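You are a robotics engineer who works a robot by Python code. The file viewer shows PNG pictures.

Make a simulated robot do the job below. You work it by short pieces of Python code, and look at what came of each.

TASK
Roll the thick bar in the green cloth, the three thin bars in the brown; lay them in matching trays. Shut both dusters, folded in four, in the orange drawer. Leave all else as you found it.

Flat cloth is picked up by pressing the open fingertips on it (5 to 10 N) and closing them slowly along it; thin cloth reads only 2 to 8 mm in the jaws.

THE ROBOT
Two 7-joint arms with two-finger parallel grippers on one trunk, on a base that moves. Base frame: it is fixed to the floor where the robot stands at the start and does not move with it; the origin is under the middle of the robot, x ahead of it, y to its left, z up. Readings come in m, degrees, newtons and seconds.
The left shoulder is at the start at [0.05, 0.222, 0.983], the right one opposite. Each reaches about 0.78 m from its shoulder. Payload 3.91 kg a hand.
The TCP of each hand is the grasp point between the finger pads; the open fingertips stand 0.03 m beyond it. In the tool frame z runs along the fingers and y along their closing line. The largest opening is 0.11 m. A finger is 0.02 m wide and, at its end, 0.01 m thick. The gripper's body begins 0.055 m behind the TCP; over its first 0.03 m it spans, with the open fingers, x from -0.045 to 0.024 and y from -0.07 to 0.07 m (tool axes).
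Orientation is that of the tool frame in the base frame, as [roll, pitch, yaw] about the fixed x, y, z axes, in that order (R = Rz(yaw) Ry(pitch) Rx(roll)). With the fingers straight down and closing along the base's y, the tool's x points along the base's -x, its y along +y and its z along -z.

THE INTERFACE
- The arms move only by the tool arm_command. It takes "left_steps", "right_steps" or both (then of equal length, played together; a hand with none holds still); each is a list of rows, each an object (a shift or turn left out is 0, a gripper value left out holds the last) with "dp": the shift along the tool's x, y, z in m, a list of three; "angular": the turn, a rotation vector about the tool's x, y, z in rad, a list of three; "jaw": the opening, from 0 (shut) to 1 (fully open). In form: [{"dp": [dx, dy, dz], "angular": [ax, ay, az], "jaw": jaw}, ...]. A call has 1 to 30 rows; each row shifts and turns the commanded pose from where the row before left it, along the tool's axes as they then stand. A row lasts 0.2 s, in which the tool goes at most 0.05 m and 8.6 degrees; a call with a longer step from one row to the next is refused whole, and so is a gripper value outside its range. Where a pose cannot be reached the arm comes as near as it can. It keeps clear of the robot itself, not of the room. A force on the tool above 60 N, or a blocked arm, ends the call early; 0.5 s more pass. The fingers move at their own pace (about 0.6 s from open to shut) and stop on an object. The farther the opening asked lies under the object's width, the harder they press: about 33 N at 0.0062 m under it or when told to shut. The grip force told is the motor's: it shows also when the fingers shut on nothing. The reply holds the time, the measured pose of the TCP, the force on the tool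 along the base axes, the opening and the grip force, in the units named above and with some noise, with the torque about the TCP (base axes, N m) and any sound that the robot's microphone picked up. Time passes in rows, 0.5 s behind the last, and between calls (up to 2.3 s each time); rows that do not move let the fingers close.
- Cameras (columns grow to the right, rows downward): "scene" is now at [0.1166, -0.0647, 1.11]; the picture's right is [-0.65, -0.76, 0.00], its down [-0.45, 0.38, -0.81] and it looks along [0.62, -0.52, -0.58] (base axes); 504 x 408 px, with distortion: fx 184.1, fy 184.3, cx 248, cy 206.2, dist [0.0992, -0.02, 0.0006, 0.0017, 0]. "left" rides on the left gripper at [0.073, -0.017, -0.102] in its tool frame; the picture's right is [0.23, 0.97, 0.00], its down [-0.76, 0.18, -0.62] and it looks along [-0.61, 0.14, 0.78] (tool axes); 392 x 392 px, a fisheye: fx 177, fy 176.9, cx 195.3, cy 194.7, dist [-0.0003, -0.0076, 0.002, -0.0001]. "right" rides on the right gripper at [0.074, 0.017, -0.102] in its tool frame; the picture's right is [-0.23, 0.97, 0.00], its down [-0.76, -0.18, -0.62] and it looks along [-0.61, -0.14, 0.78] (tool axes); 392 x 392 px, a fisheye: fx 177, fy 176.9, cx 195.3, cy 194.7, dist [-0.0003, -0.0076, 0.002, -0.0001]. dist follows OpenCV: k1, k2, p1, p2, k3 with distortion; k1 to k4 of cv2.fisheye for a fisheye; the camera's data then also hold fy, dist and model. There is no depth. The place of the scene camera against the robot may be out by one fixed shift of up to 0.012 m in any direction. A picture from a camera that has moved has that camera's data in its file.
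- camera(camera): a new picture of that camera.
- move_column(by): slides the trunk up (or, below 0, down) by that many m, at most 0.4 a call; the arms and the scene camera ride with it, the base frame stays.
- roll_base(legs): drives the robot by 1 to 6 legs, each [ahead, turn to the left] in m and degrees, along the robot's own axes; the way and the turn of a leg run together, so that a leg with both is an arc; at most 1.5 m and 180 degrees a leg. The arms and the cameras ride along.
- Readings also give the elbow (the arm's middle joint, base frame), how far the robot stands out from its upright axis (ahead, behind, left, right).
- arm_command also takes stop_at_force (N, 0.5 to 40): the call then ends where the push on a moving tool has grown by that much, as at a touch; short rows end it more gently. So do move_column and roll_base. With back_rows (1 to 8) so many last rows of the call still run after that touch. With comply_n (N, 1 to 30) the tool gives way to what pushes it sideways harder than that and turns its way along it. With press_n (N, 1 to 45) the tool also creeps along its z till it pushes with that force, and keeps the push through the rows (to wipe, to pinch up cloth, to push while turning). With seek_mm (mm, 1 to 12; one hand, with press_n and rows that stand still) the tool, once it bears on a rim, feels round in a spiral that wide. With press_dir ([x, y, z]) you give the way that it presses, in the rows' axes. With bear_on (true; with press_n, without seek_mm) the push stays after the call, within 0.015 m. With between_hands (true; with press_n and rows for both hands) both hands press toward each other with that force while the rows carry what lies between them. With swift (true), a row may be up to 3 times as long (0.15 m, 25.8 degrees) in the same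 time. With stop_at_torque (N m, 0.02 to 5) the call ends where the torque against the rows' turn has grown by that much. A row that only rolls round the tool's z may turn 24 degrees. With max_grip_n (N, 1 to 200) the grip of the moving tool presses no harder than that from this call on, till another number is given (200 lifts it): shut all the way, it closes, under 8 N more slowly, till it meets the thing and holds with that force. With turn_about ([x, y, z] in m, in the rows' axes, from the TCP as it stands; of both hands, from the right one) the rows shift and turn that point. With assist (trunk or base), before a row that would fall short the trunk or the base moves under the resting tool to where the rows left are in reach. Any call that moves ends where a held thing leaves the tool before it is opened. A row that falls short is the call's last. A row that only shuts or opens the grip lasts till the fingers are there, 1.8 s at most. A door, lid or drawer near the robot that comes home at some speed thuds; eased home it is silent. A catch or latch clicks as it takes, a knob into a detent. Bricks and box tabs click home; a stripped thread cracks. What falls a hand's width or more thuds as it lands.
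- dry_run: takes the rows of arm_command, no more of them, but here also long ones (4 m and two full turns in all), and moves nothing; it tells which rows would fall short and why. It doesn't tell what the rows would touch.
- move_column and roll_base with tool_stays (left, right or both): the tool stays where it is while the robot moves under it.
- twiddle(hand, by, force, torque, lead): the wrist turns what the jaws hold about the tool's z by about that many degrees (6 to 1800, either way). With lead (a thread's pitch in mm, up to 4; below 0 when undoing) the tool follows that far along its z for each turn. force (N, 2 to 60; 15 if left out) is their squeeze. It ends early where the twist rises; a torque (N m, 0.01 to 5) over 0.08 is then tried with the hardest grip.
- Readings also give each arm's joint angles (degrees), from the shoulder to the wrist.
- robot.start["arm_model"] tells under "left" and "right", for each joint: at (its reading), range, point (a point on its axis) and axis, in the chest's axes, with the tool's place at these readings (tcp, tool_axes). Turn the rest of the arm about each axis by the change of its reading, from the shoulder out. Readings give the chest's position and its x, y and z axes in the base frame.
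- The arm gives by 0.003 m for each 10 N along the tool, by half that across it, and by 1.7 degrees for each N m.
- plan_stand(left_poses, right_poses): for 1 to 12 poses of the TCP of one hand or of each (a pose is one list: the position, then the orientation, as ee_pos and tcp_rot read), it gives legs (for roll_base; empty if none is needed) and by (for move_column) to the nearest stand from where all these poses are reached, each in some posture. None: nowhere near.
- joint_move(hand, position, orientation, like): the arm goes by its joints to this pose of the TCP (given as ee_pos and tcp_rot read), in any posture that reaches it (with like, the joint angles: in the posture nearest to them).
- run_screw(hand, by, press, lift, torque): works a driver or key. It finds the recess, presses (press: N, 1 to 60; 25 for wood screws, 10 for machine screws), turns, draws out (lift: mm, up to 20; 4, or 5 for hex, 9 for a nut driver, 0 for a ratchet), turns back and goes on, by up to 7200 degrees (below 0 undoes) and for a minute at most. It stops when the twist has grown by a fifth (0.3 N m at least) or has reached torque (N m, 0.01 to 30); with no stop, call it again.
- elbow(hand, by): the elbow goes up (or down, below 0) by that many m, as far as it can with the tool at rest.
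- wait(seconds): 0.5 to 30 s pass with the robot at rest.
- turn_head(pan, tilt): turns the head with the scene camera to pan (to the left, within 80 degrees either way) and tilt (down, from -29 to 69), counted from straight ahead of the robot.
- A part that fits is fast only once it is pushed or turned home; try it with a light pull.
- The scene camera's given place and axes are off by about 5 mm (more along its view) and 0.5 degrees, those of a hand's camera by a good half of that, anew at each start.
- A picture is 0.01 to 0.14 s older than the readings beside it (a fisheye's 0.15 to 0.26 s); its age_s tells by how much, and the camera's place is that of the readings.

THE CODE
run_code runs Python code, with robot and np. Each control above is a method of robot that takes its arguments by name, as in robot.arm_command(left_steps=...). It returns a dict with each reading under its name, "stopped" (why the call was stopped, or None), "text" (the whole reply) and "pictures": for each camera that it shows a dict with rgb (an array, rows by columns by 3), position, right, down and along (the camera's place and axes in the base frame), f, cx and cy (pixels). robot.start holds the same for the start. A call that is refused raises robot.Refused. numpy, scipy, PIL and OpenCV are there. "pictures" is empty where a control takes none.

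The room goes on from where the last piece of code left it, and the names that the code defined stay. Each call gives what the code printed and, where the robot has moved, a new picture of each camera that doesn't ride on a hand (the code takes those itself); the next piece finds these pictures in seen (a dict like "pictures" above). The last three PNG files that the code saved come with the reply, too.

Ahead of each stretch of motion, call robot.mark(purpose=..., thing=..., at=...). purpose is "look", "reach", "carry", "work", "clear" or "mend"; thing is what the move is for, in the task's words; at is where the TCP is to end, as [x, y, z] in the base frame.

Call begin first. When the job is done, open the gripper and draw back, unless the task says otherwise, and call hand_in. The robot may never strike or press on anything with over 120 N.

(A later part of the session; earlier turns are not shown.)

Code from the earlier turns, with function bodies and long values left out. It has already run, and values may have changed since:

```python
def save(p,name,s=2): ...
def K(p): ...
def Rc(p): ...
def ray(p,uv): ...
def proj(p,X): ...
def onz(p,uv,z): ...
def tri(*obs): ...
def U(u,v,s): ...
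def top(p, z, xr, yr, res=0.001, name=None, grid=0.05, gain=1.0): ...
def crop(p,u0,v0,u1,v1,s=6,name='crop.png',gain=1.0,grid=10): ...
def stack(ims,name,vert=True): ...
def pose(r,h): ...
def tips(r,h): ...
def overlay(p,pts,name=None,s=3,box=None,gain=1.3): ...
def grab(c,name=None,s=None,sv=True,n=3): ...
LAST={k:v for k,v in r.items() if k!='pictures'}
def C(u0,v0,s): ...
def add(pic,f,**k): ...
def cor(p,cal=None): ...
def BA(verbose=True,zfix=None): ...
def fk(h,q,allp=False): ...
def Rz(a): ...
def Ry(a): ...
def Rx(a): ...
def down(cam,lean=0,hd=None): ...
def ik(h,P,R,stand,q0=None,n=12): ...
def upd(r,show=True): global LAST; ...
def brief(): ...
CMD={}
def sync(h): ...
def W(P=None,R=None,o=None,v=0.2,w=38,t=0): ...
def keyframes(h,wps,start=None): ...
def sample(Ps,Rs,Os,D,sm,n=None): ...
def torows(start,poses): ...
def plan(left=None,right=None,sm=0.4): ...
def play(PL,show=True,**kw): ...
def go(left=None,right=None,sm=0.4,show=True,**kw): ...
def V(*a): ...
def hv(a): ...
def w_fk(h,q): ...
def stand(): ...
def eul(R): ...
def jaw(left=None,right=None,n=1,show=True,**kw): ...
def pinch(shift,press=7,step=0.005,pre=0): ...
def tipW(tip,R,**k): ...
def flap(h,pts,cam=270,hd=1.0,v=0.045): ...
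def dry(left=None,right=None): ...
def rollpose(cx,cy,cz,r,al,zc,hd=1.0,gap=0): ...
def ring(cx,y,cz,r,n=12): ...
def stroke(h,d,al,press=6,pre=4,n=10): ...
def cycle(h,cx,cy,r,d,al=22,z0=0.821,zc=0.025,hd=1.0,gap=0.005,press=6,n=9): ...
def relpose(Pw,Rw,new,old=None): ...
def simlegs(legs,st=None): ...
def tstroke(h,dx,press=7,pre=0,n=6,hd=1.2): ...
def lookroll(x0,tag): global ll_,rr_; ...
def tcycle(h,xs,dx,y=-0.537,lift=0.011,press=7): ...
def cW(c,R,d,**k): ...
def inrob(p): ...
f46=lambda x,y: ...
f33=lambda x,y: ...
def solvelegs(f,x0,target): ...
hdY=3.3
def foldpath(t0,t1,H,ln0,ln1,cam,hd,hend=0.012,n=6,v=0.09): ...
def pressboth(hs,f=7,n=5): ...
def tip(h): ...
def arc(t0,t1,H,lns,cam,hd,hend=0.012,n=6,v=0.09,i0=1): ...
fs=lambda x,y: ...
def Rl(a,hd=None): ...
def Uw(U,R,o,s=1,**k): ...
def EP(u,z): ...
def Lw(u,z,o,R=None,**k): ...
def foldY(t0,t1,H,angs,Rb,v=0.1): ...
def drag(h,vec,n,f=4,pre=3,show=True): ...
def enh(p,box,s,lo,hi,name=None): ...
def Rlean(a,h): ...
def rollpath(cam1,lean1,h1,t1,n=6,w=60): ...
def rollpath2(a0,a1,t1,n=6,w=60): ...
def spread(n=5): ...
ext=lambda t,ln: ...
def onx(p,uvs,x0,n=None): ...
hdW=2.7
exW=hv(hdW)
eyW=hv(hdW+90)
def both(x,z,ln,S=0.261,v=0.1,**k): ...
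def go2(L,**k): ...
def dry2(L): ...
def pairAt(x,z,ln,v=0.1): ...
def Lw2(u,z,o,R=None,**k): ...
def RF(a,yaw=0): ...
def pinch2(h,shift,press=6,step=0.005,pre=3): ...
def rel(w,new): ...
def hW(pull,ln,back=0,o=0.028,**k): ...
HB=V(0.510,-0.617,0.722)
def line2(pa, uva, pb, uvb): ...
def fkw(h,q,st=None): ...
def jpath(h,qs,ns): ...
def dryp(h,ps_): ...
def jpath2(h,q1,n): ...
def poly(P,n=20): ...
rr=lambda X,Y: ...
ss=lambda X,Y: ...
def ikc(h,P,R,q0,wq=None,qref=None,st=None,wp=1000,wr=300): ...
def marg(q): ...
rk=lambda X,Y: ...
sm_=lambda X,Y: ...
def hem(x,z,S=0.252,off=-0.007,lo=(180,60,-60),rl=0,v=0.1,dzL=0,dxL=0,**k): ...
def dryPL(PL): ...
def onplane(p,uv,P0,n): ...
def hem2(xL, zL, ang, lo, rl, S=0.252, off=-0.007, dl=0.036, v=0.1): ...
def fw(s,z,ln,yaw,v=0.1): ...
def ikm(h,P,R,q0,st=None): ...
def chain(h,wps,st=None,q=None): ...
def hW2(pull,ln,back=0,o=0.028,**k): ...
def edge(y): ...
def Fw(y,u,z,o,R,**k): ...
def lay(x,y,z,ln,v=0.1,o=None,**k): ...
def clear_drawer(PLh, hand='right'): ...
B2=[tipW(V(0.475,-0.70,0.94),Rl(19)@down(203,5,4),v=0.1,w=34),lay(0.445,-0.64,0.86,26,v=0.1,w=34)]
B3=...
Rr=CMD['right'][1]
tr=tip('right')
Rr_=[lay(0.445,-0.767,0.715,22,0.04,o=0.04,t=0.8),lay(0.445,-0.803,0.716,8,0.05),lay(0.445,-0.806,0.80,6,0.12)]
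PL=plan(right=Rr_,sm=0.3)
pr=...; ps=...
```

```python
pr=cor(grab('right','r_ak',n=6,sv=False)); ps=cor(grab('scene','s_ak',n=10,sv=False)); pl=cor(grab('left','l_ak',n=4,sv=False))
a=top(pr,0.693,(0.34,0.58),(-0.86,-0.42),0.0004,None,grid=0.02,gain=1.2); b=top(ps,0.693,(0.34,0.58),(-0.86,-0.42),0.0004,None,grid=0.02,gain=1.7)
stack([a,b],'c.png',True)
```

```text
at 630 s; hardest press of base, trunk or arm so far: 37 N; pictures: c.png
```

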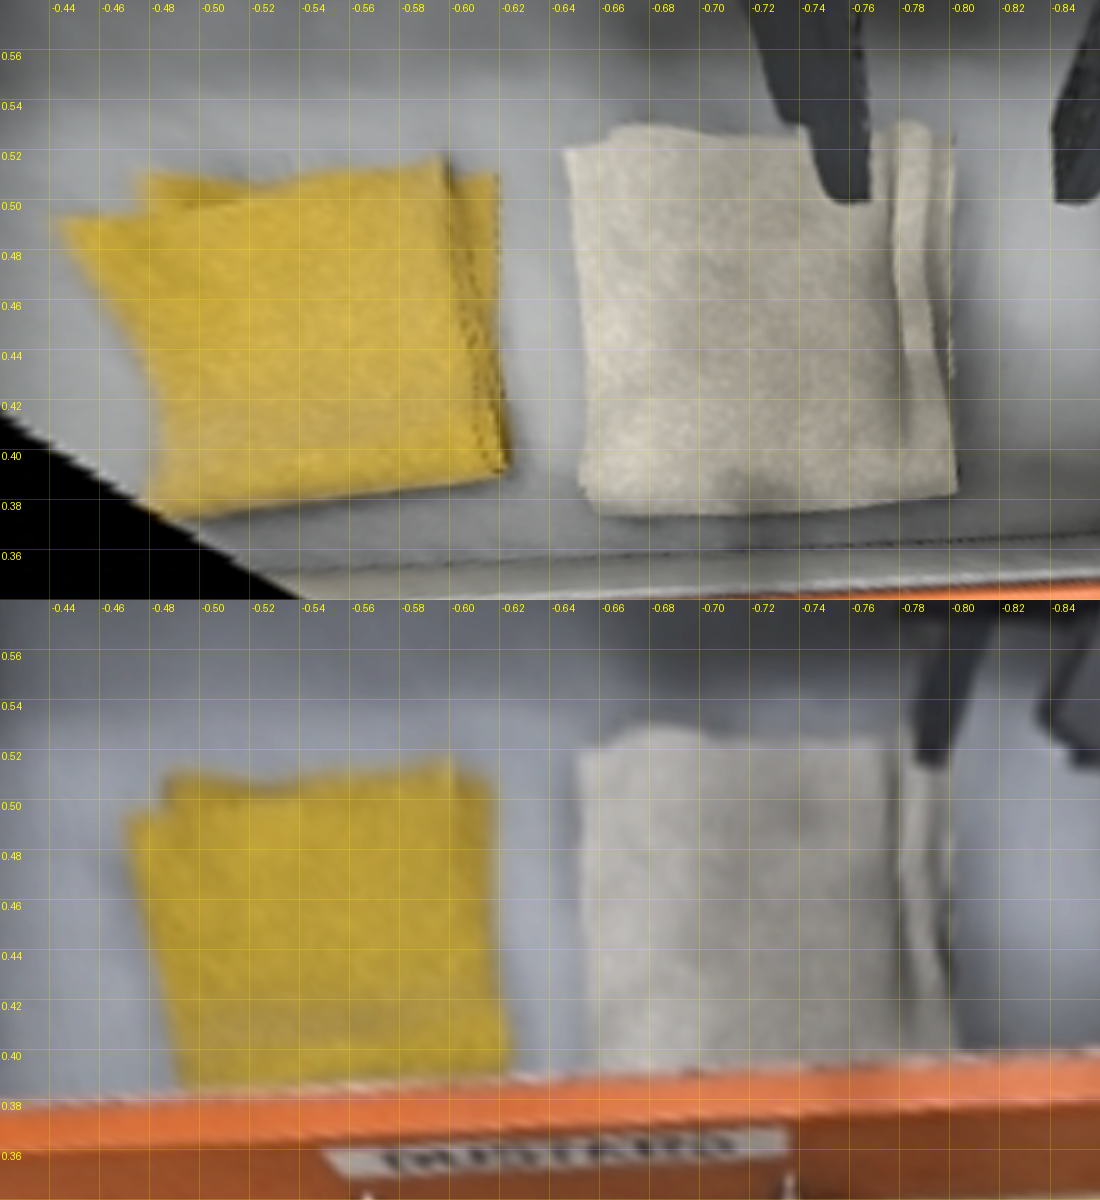

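```python
L=[tipW(V(0.395,-0.44,0.89),Rl(-20)@down(270,9,hdY),v=0.22),tipW(V(0.34,-0.59,0.885),Rl(-6)@down(270,9,hdY),v=0.22),hW(0.222,9,0.115,o=0.03,v=0.15)]
Rr_=[lay(0.445,-0.82,0.88,6,0.15),tipW(V(0.465,-0.90,0.95),Rl(10)@down(195,8,hdW),v=0.18),tipW(V(0.47,-0.99,0.98),Rl(12)@down(210,12,hdW),v=0.18)]
PL=plan(left=L,right=Rr_,sm=0.4); print(clear_drawer(PL['right']),clear_drawer(PL['left']))
if dryPL(PL):
    robot.mark(purpose='reach',thing='orange drawer',at=hW(0.218,9)['P'].tolist())
    play(PL)
    pl=cor(grab('left','l_al',n=3,sv=False))
    overlay(pl,[HB-exW*p+eyW*s for p in (0.208,0.228) for s in (0.03,0,-0.04,-0.074,-0.1)],'c.png',3,(0,0,392,260),1.1)
```

```text
[0.086 0.063 0.081 0.118] [0.051 0.26  0.136 0.133]
13 every row is in reach
t 632.6 stopped: None base [0.0497, -0.7233, 3.0] chest 1.182
  left [0.2701, -0.6282, 0.8507] [-171.0, 0.0, -87.3] F [0.0, 0.6, -0.1] open 0.0298 grip 0.0 q [64, 30, -107, 138, -135, 91, 22] elb [0.319, -0.353, 1.061]
  right [0.4661, -0.9969, 1.0079] [175.1, 16.2, -149.1] F [2.9, -0.5, -1.1] open 0.0403 grip 0.0 q [60, 76, -55, 119, 88, -82, 12] elb [0.209, -1.22, 1.148]
  >> left joints allow a turn about the tool's z of: [240.0, -190.0]
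  >> right joints allow a turn about the tool's z of: [160.0, -180.0]
  >> hardest press of base, trunk or arm so far: 37 N
  >> stops so far: 2, the hardest at 67 N
at 633 s; hardest press of base, trunk or arm so far: 37 N; pictures: scene, c.png
```

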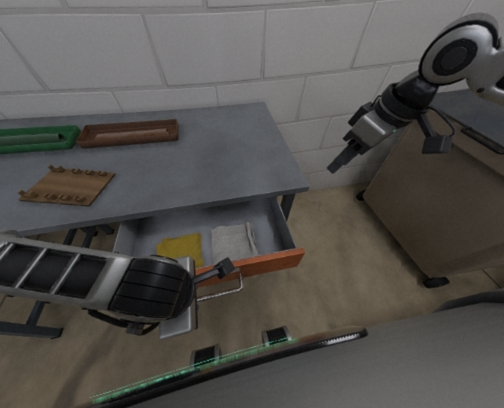

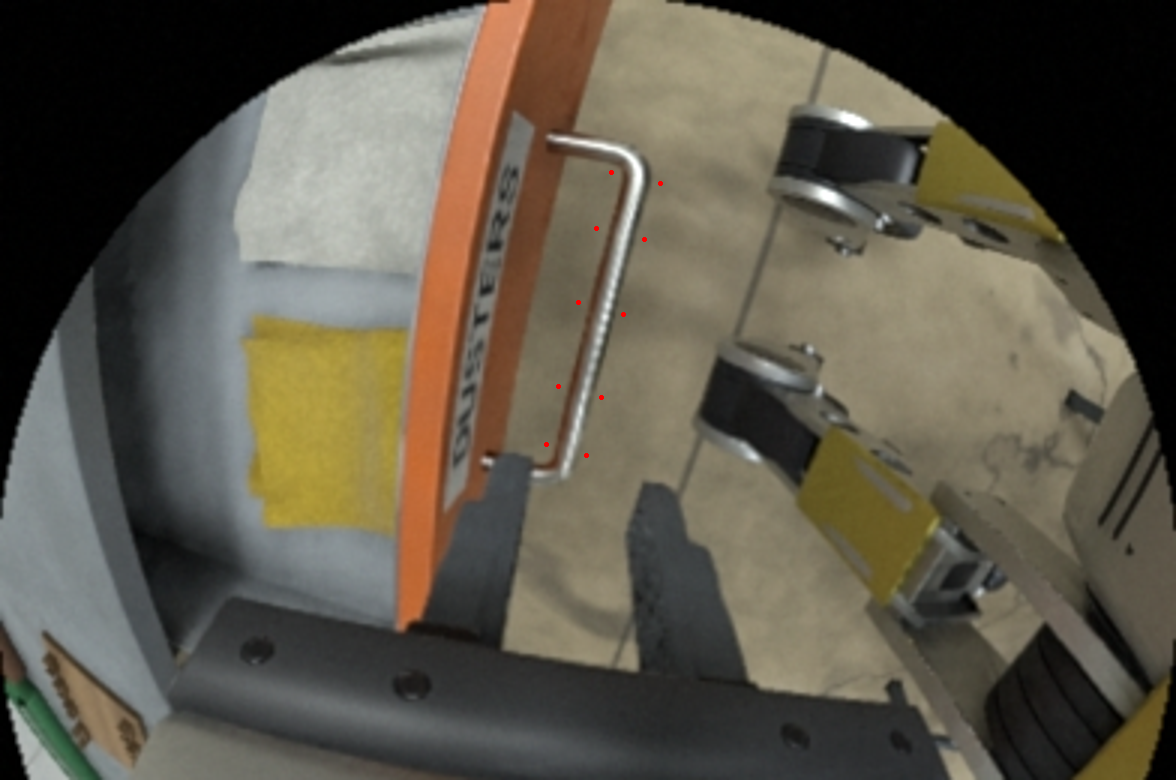

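```python
go(left=[hW(0.2185,9,0,o=0.03,v=0.12)],sm=0.3,show=False); print(LAST['stopped'],LAST['left_wrist_force'])
jaw(left=0,show=False,max_grip_n=20); print(LAST['left_opening'],LAST['left_gripper_force'],LAST['left_wrist_force'])
if 0.008<LAST['left_opening']<0.016:
    robot.mark(purpose='work',thing='orange drawer',at=hW(0.0,38)['P'].tolist())
    go(left=[hW(0.13,21,o=0,v=0.10),hW(0.07,31,o=0,v=0.11),hW(0.025,36,o=0,v=0.08),hW(0.008,38,o=0,v=0.04)],sm=0.6)
    R=CMD['left'][1]
    upd(robot.arm_command(left_steps=[{'dp':(R.T@exW*0.002).tolist()}]*9,stop_at_force=9)); sync('left')
    print('pull',(hW(0,38)['P']-pose(LAST,'left')[0])@exW)
    pl=cor(grab('left','l_am',n=2))
```

```text
None [2.4, 0.4, -0.2]
0.012 19.1 [2.1, 0.8, 2.0]
t 638.7 stopped: None base [0.0497, -0.7233, 3.0] chest 1.1833
  left [0.494, -0.6179, 0.7335] [-142.3, -0.3, -87.3] F [-1.5, 1.3, -2.0] open 0.012 grip 19.2 q [66, 20, -120, 92, -164, 61, 21] elb [0.338, -0.395, 1.0559]
  right [0.4662, -0.9964, 1.0079] [175.1, 16.1, -149.2] F [2.0, 0.1, 0.0] open 0.0403 grip 0.0 q [60, 76, -55, 119, 88, -82, 12] elb [0.21, -1.22, 1.149]
  >> left joints allow a turn about the tool's z of: [220.0, -150.0]
  >> hardest press of base, trunk or arm so far: 37 N
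  >> stops so far: 2, the hardest at 67 N
t 640.6 stopped: stopped in row 7 (left hand): the force on the tool changed by as much as was asked; the commanded pose now lies on the row's line, as far along as the tool got base [0.0498, -0.7233, 3.0] chest 1.1833
  left [0.4997, -0.6176, 0.7335] [-142.8, -0.4, -87.3] F [-3.2, -1.9, 1.1] open 0.0118 grip 19.5 q [66, 20, -120, 91, -163, 60, 20] elb [0.338, -0.395, 1.057]
  right [0.4661, -0.9965, 1.0079] [175.1, 16.1, -149.2] F [2.5, -0.6, 0.1] open 0.0403 grip 0.1 q [60, 76, -55, 119, 88, -82, 12] elb [0.21, -1.22, 1.149]
  >> left joints allow a turn about the tool's z of: [210.0, -150.0]
  >> heard: thud
  >> hardest press of base, trunk or arm so far: 37 N
  >> stops so far: 2, the hardest at 67 N
  >> stopped in row 7 (left hand): the force on the tool changed by as much as was asked; the commanded pose now lies on the row's line, as far along as the tool got
pull 0.0004662459773236101
at 641 s; hardest press of base, trunk or arm so far: 37 N; pictures: scene, l_am.png
```

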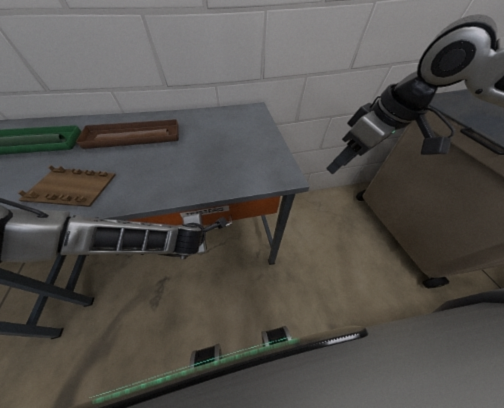

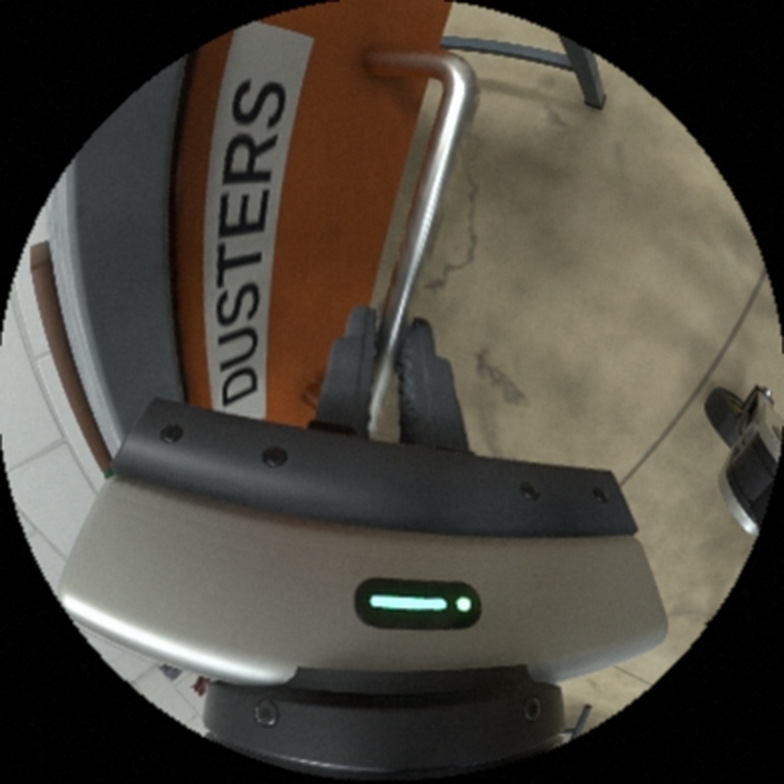

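```python
robot.mark(purpose='clear',thing='orange drawer',at=[0.38,-0.42,0.95])
jaw(left=0.03,show=False,max_grip_n=200)
R=CMD['left'][1]; t0=tip('left')
L=[tipW(t0-R[:,2]*0.06,R,v=0.1),tipW(V(0.425,-0.56,0.85),Rl(-8)@down(270,26,hdW),v=0.18,o=0.05),tipW(V(0.41,-0.40,0.93),Rl(-18)@down(270,18,hdW),v=0.2,o=0.06)]
PL=plan(left=L,sm=0.3)
if dryPL(PL): play(PL)
ps=cor(grab('scene','s_an',n=6)); pr=cor(grab('right','r_an',n=3))
```

```text
13 every row is in reach
t 644.8 stopped: None base [0.0497, -0.7233, 3.0] chest 1.1834
  left [0.3979, -0.3934, 0.9585] [-161.1, -17.8, -87.6] F [-1.8, -1.7, 1.4] open 0.0602 grip 0.1 q [102, 90, -114, 127, -95, 55, -51] elb [0.088, -0.198, 1.179]
  right [0.4662, -0.9964, 1.0078] [175.1, 16.1, -149.2] F [0.8, -1.0, -1.2] open 0.0403 grip 0.0 q [60, 76, -55, 119, 88, -82, 12] elb [0.21, -1.22, 1.149]
  >> left joints allow a turn about the tool's z of: [120.0, -220.0]
  >> hardest press of base, trunk or arm so far: 37 N
  >> stops so far: 2, the hardest at 67 N
at 645 s; hardest press of base, trunk or arm so far: 37 N; pictures: scene, s_an.png, r_an.png
```

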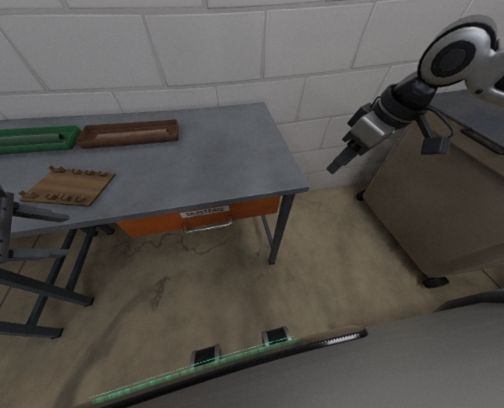

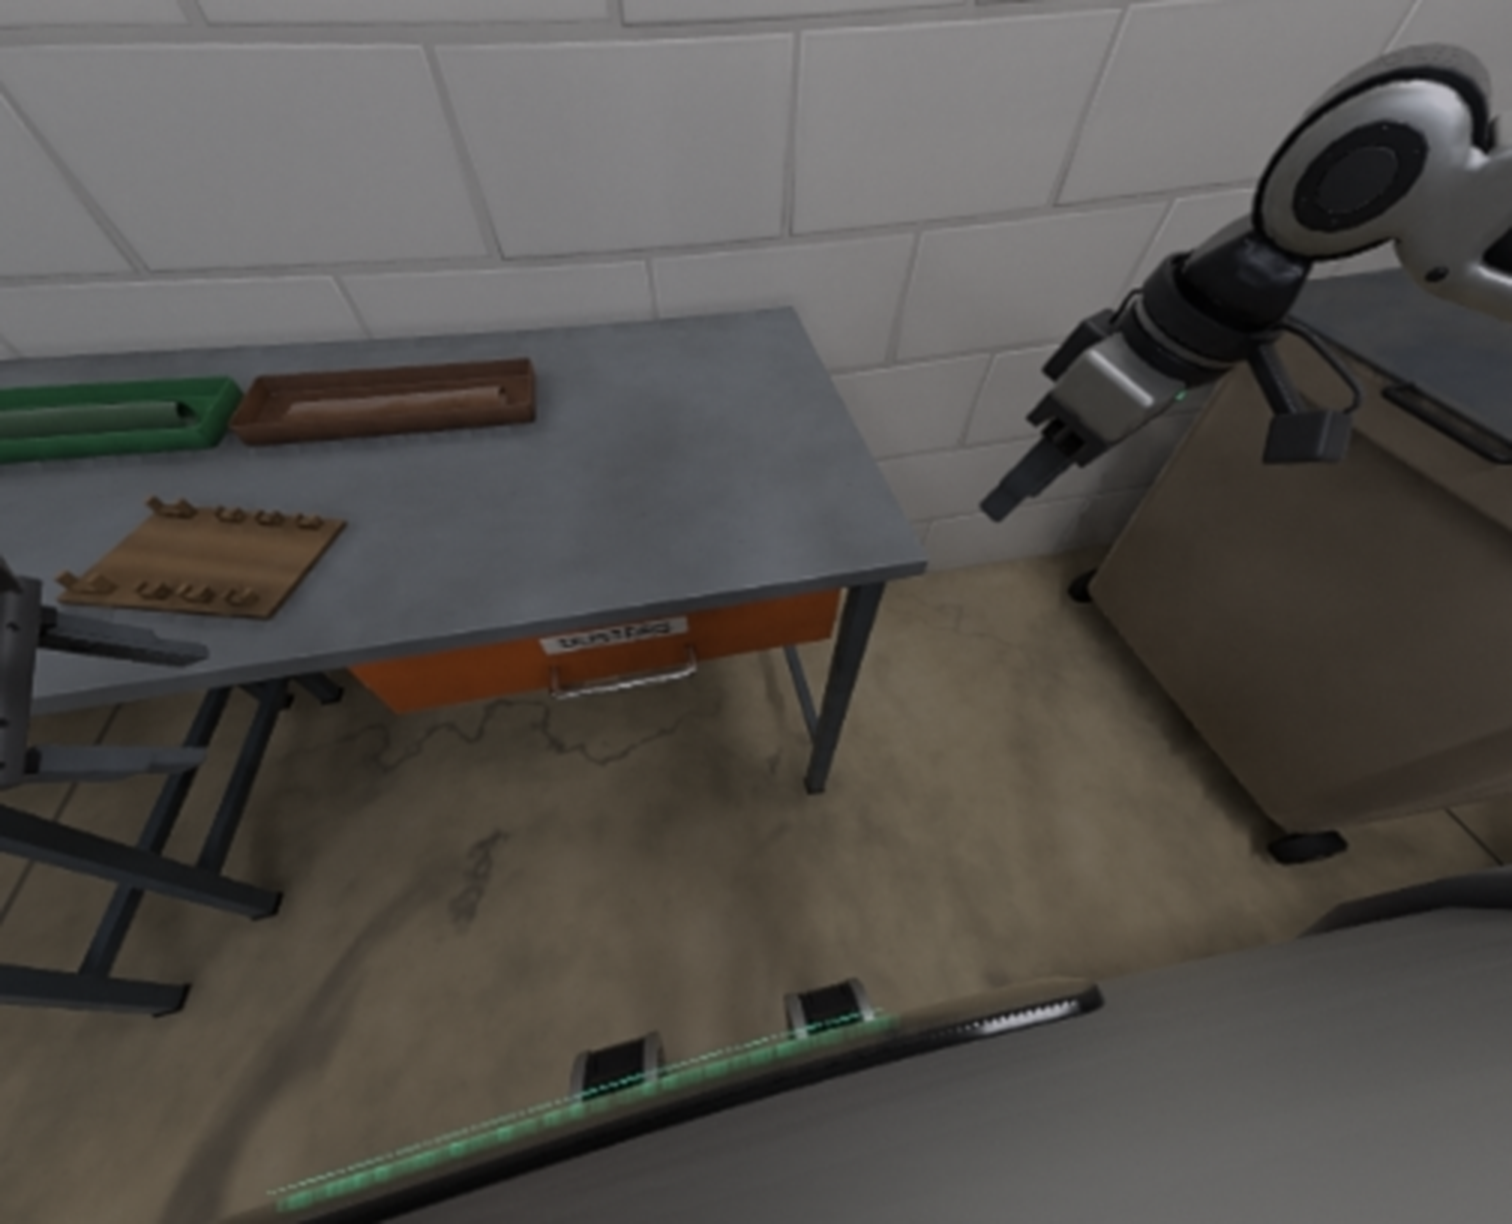

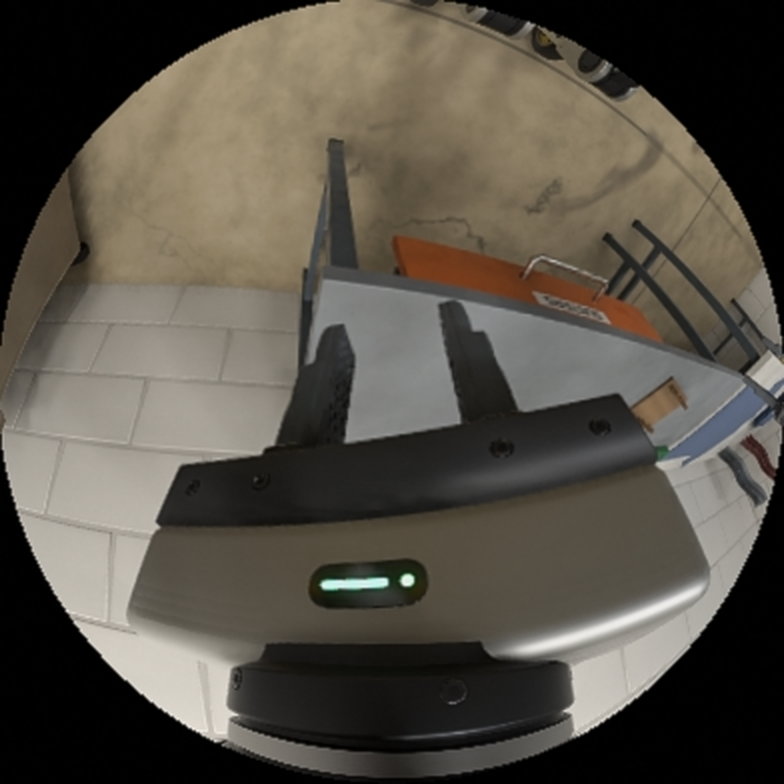

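```python
pl=cor(grab('left','l_an',n=3,sv=False))
pts=[HB+eyW*s for s in (0.04,0,-0.04,-0.074,-0.1)]
a=overlay(pl,pts,None,3,(60,0,330,200),1.1); b=overlay(pr,pts,None,6,(240,110,340,170),1.1); c=crop(ps,0,105,200,170,7,None,1.6,0)
stack([a,b],'c.png',False); c.save('d.png'); brief()
```

```text
t 644.8 stopped: None base [0.0497, -0.7233, 3.0] chest 1.1834
  left [0.3979, -0.3934, 0.9585] [-161.1, -17.8, -87.6] F [-1.8, -1.7, 1.4] open 0.0602 grip 0.1 q [102, 90, -114, 127, -95, 55, -51] elb [0.088, -0.198, 1.179]
  right [0.4662, -0.9964, 1.0078] [175.1, 16.1, -149.2] F [0.8, -1.0, -1.2] open 0.0403 grip 0.0 q [60, 76, -55, 119, 88, -82, 12] elb [0.21, -1.22, 1.149]
  >> left joints allow a turn about the tool's z of: [120.0, -220.0]
  >> hardest press of base, trunk or arm so far: 37 N
  >> stops so far: 2, the hardest at 67 N
at 645 s; hardest press of base, trunk or arm so far: 37 N; pictures: c.png, d.png
```

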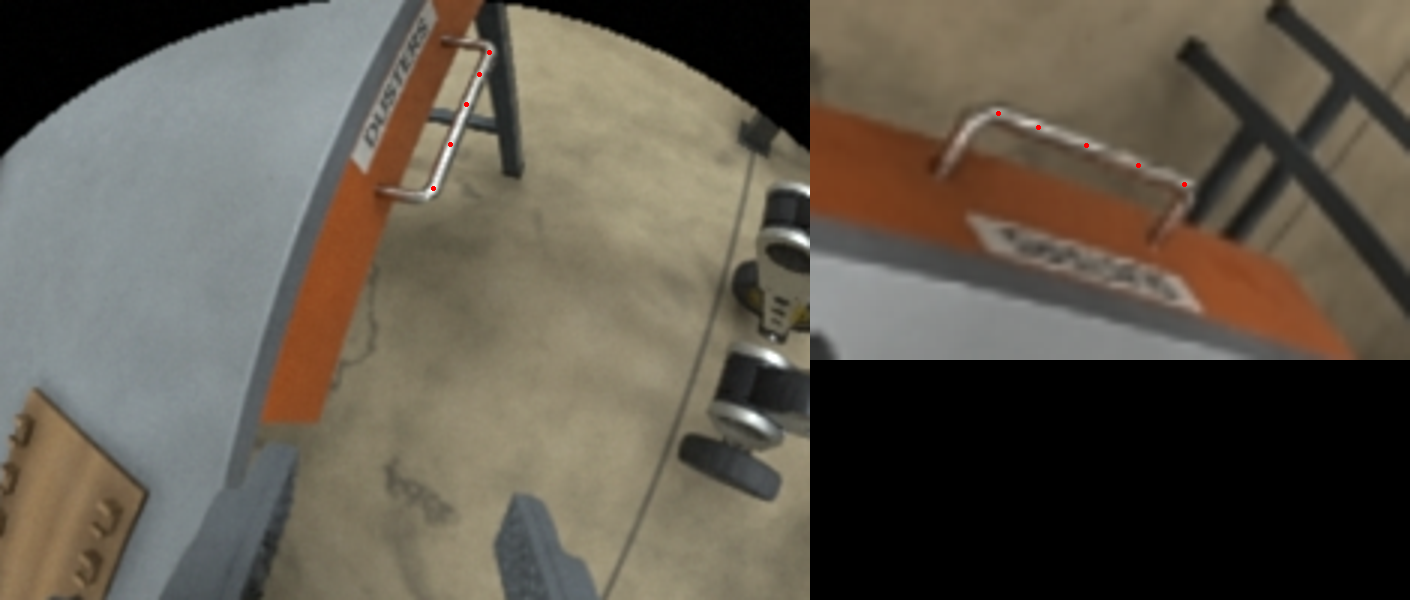

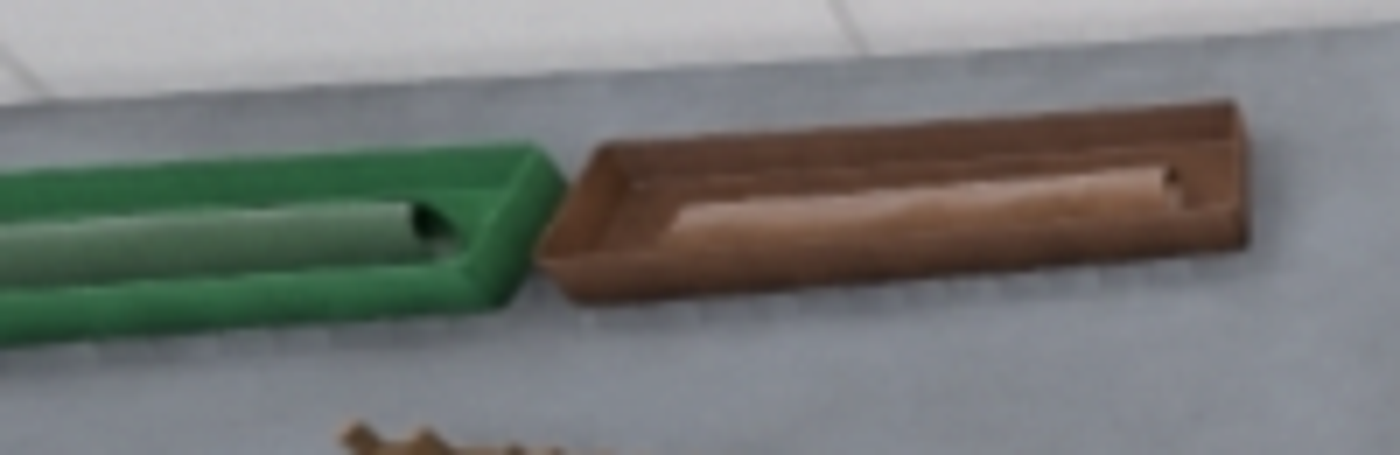

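```python
from PIL import Image
for c in ("scene","left","right"):
    r=robot.camera(camera=c)
    p=r["pictures"][c]
    im=Image.fromarray(np.asarray(p["rgb"]).astype(np.uint8))
    im=im.resize((im.width*2,im.height*2),Image.LANCZOS)
    im.save(f"final_{c}.png")
print(r["text"])
```

```text
taken
at 645 s; hardest press of base, trunk or arm so far: 37 N; pictures: final_scene.png, final_left.png, final_right.png
```

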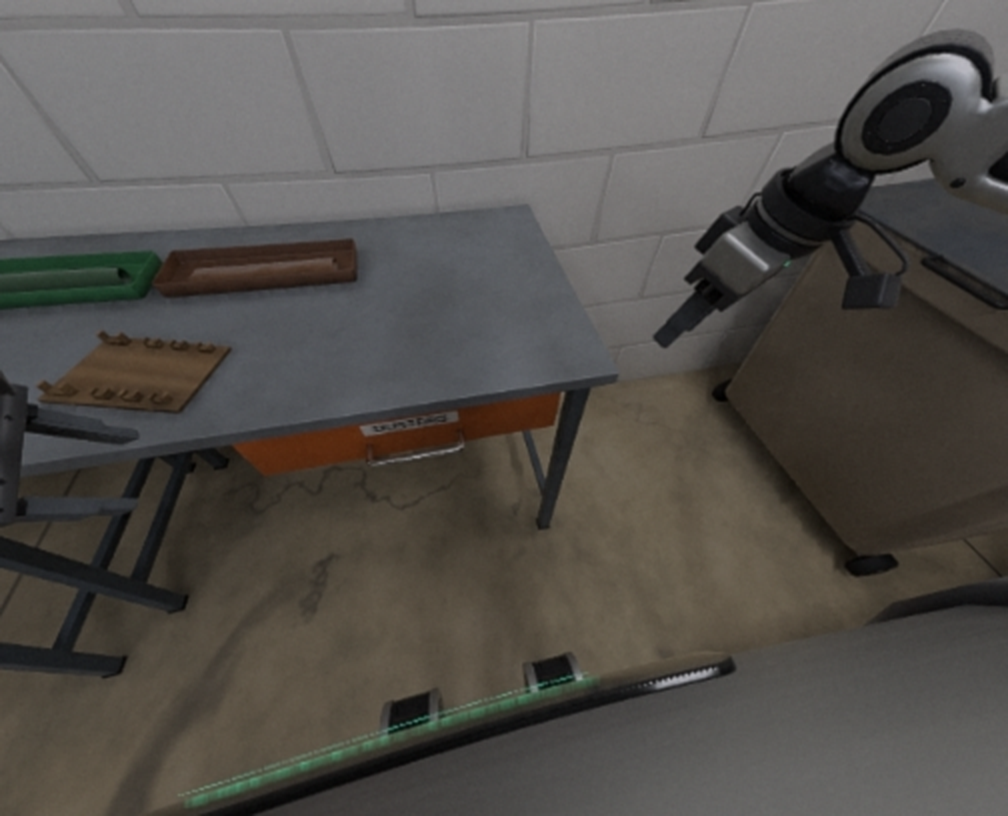

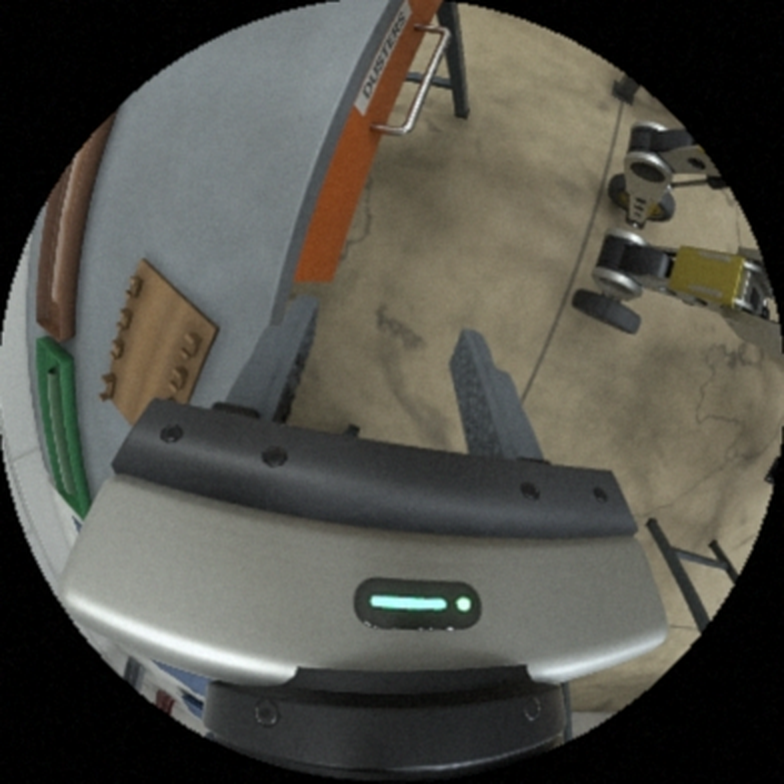

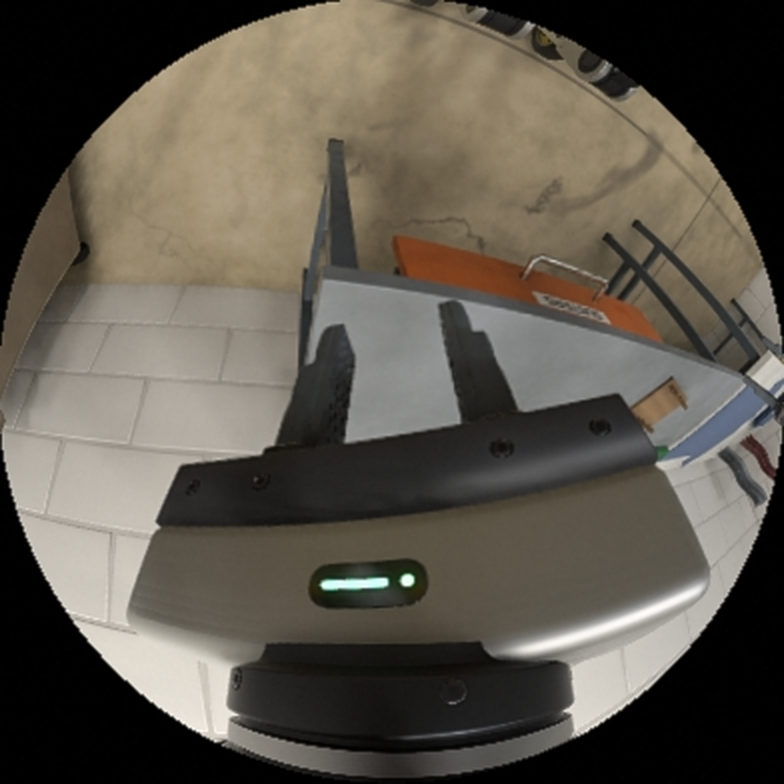

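Request:
hand_in()

```text
Handed in.
```

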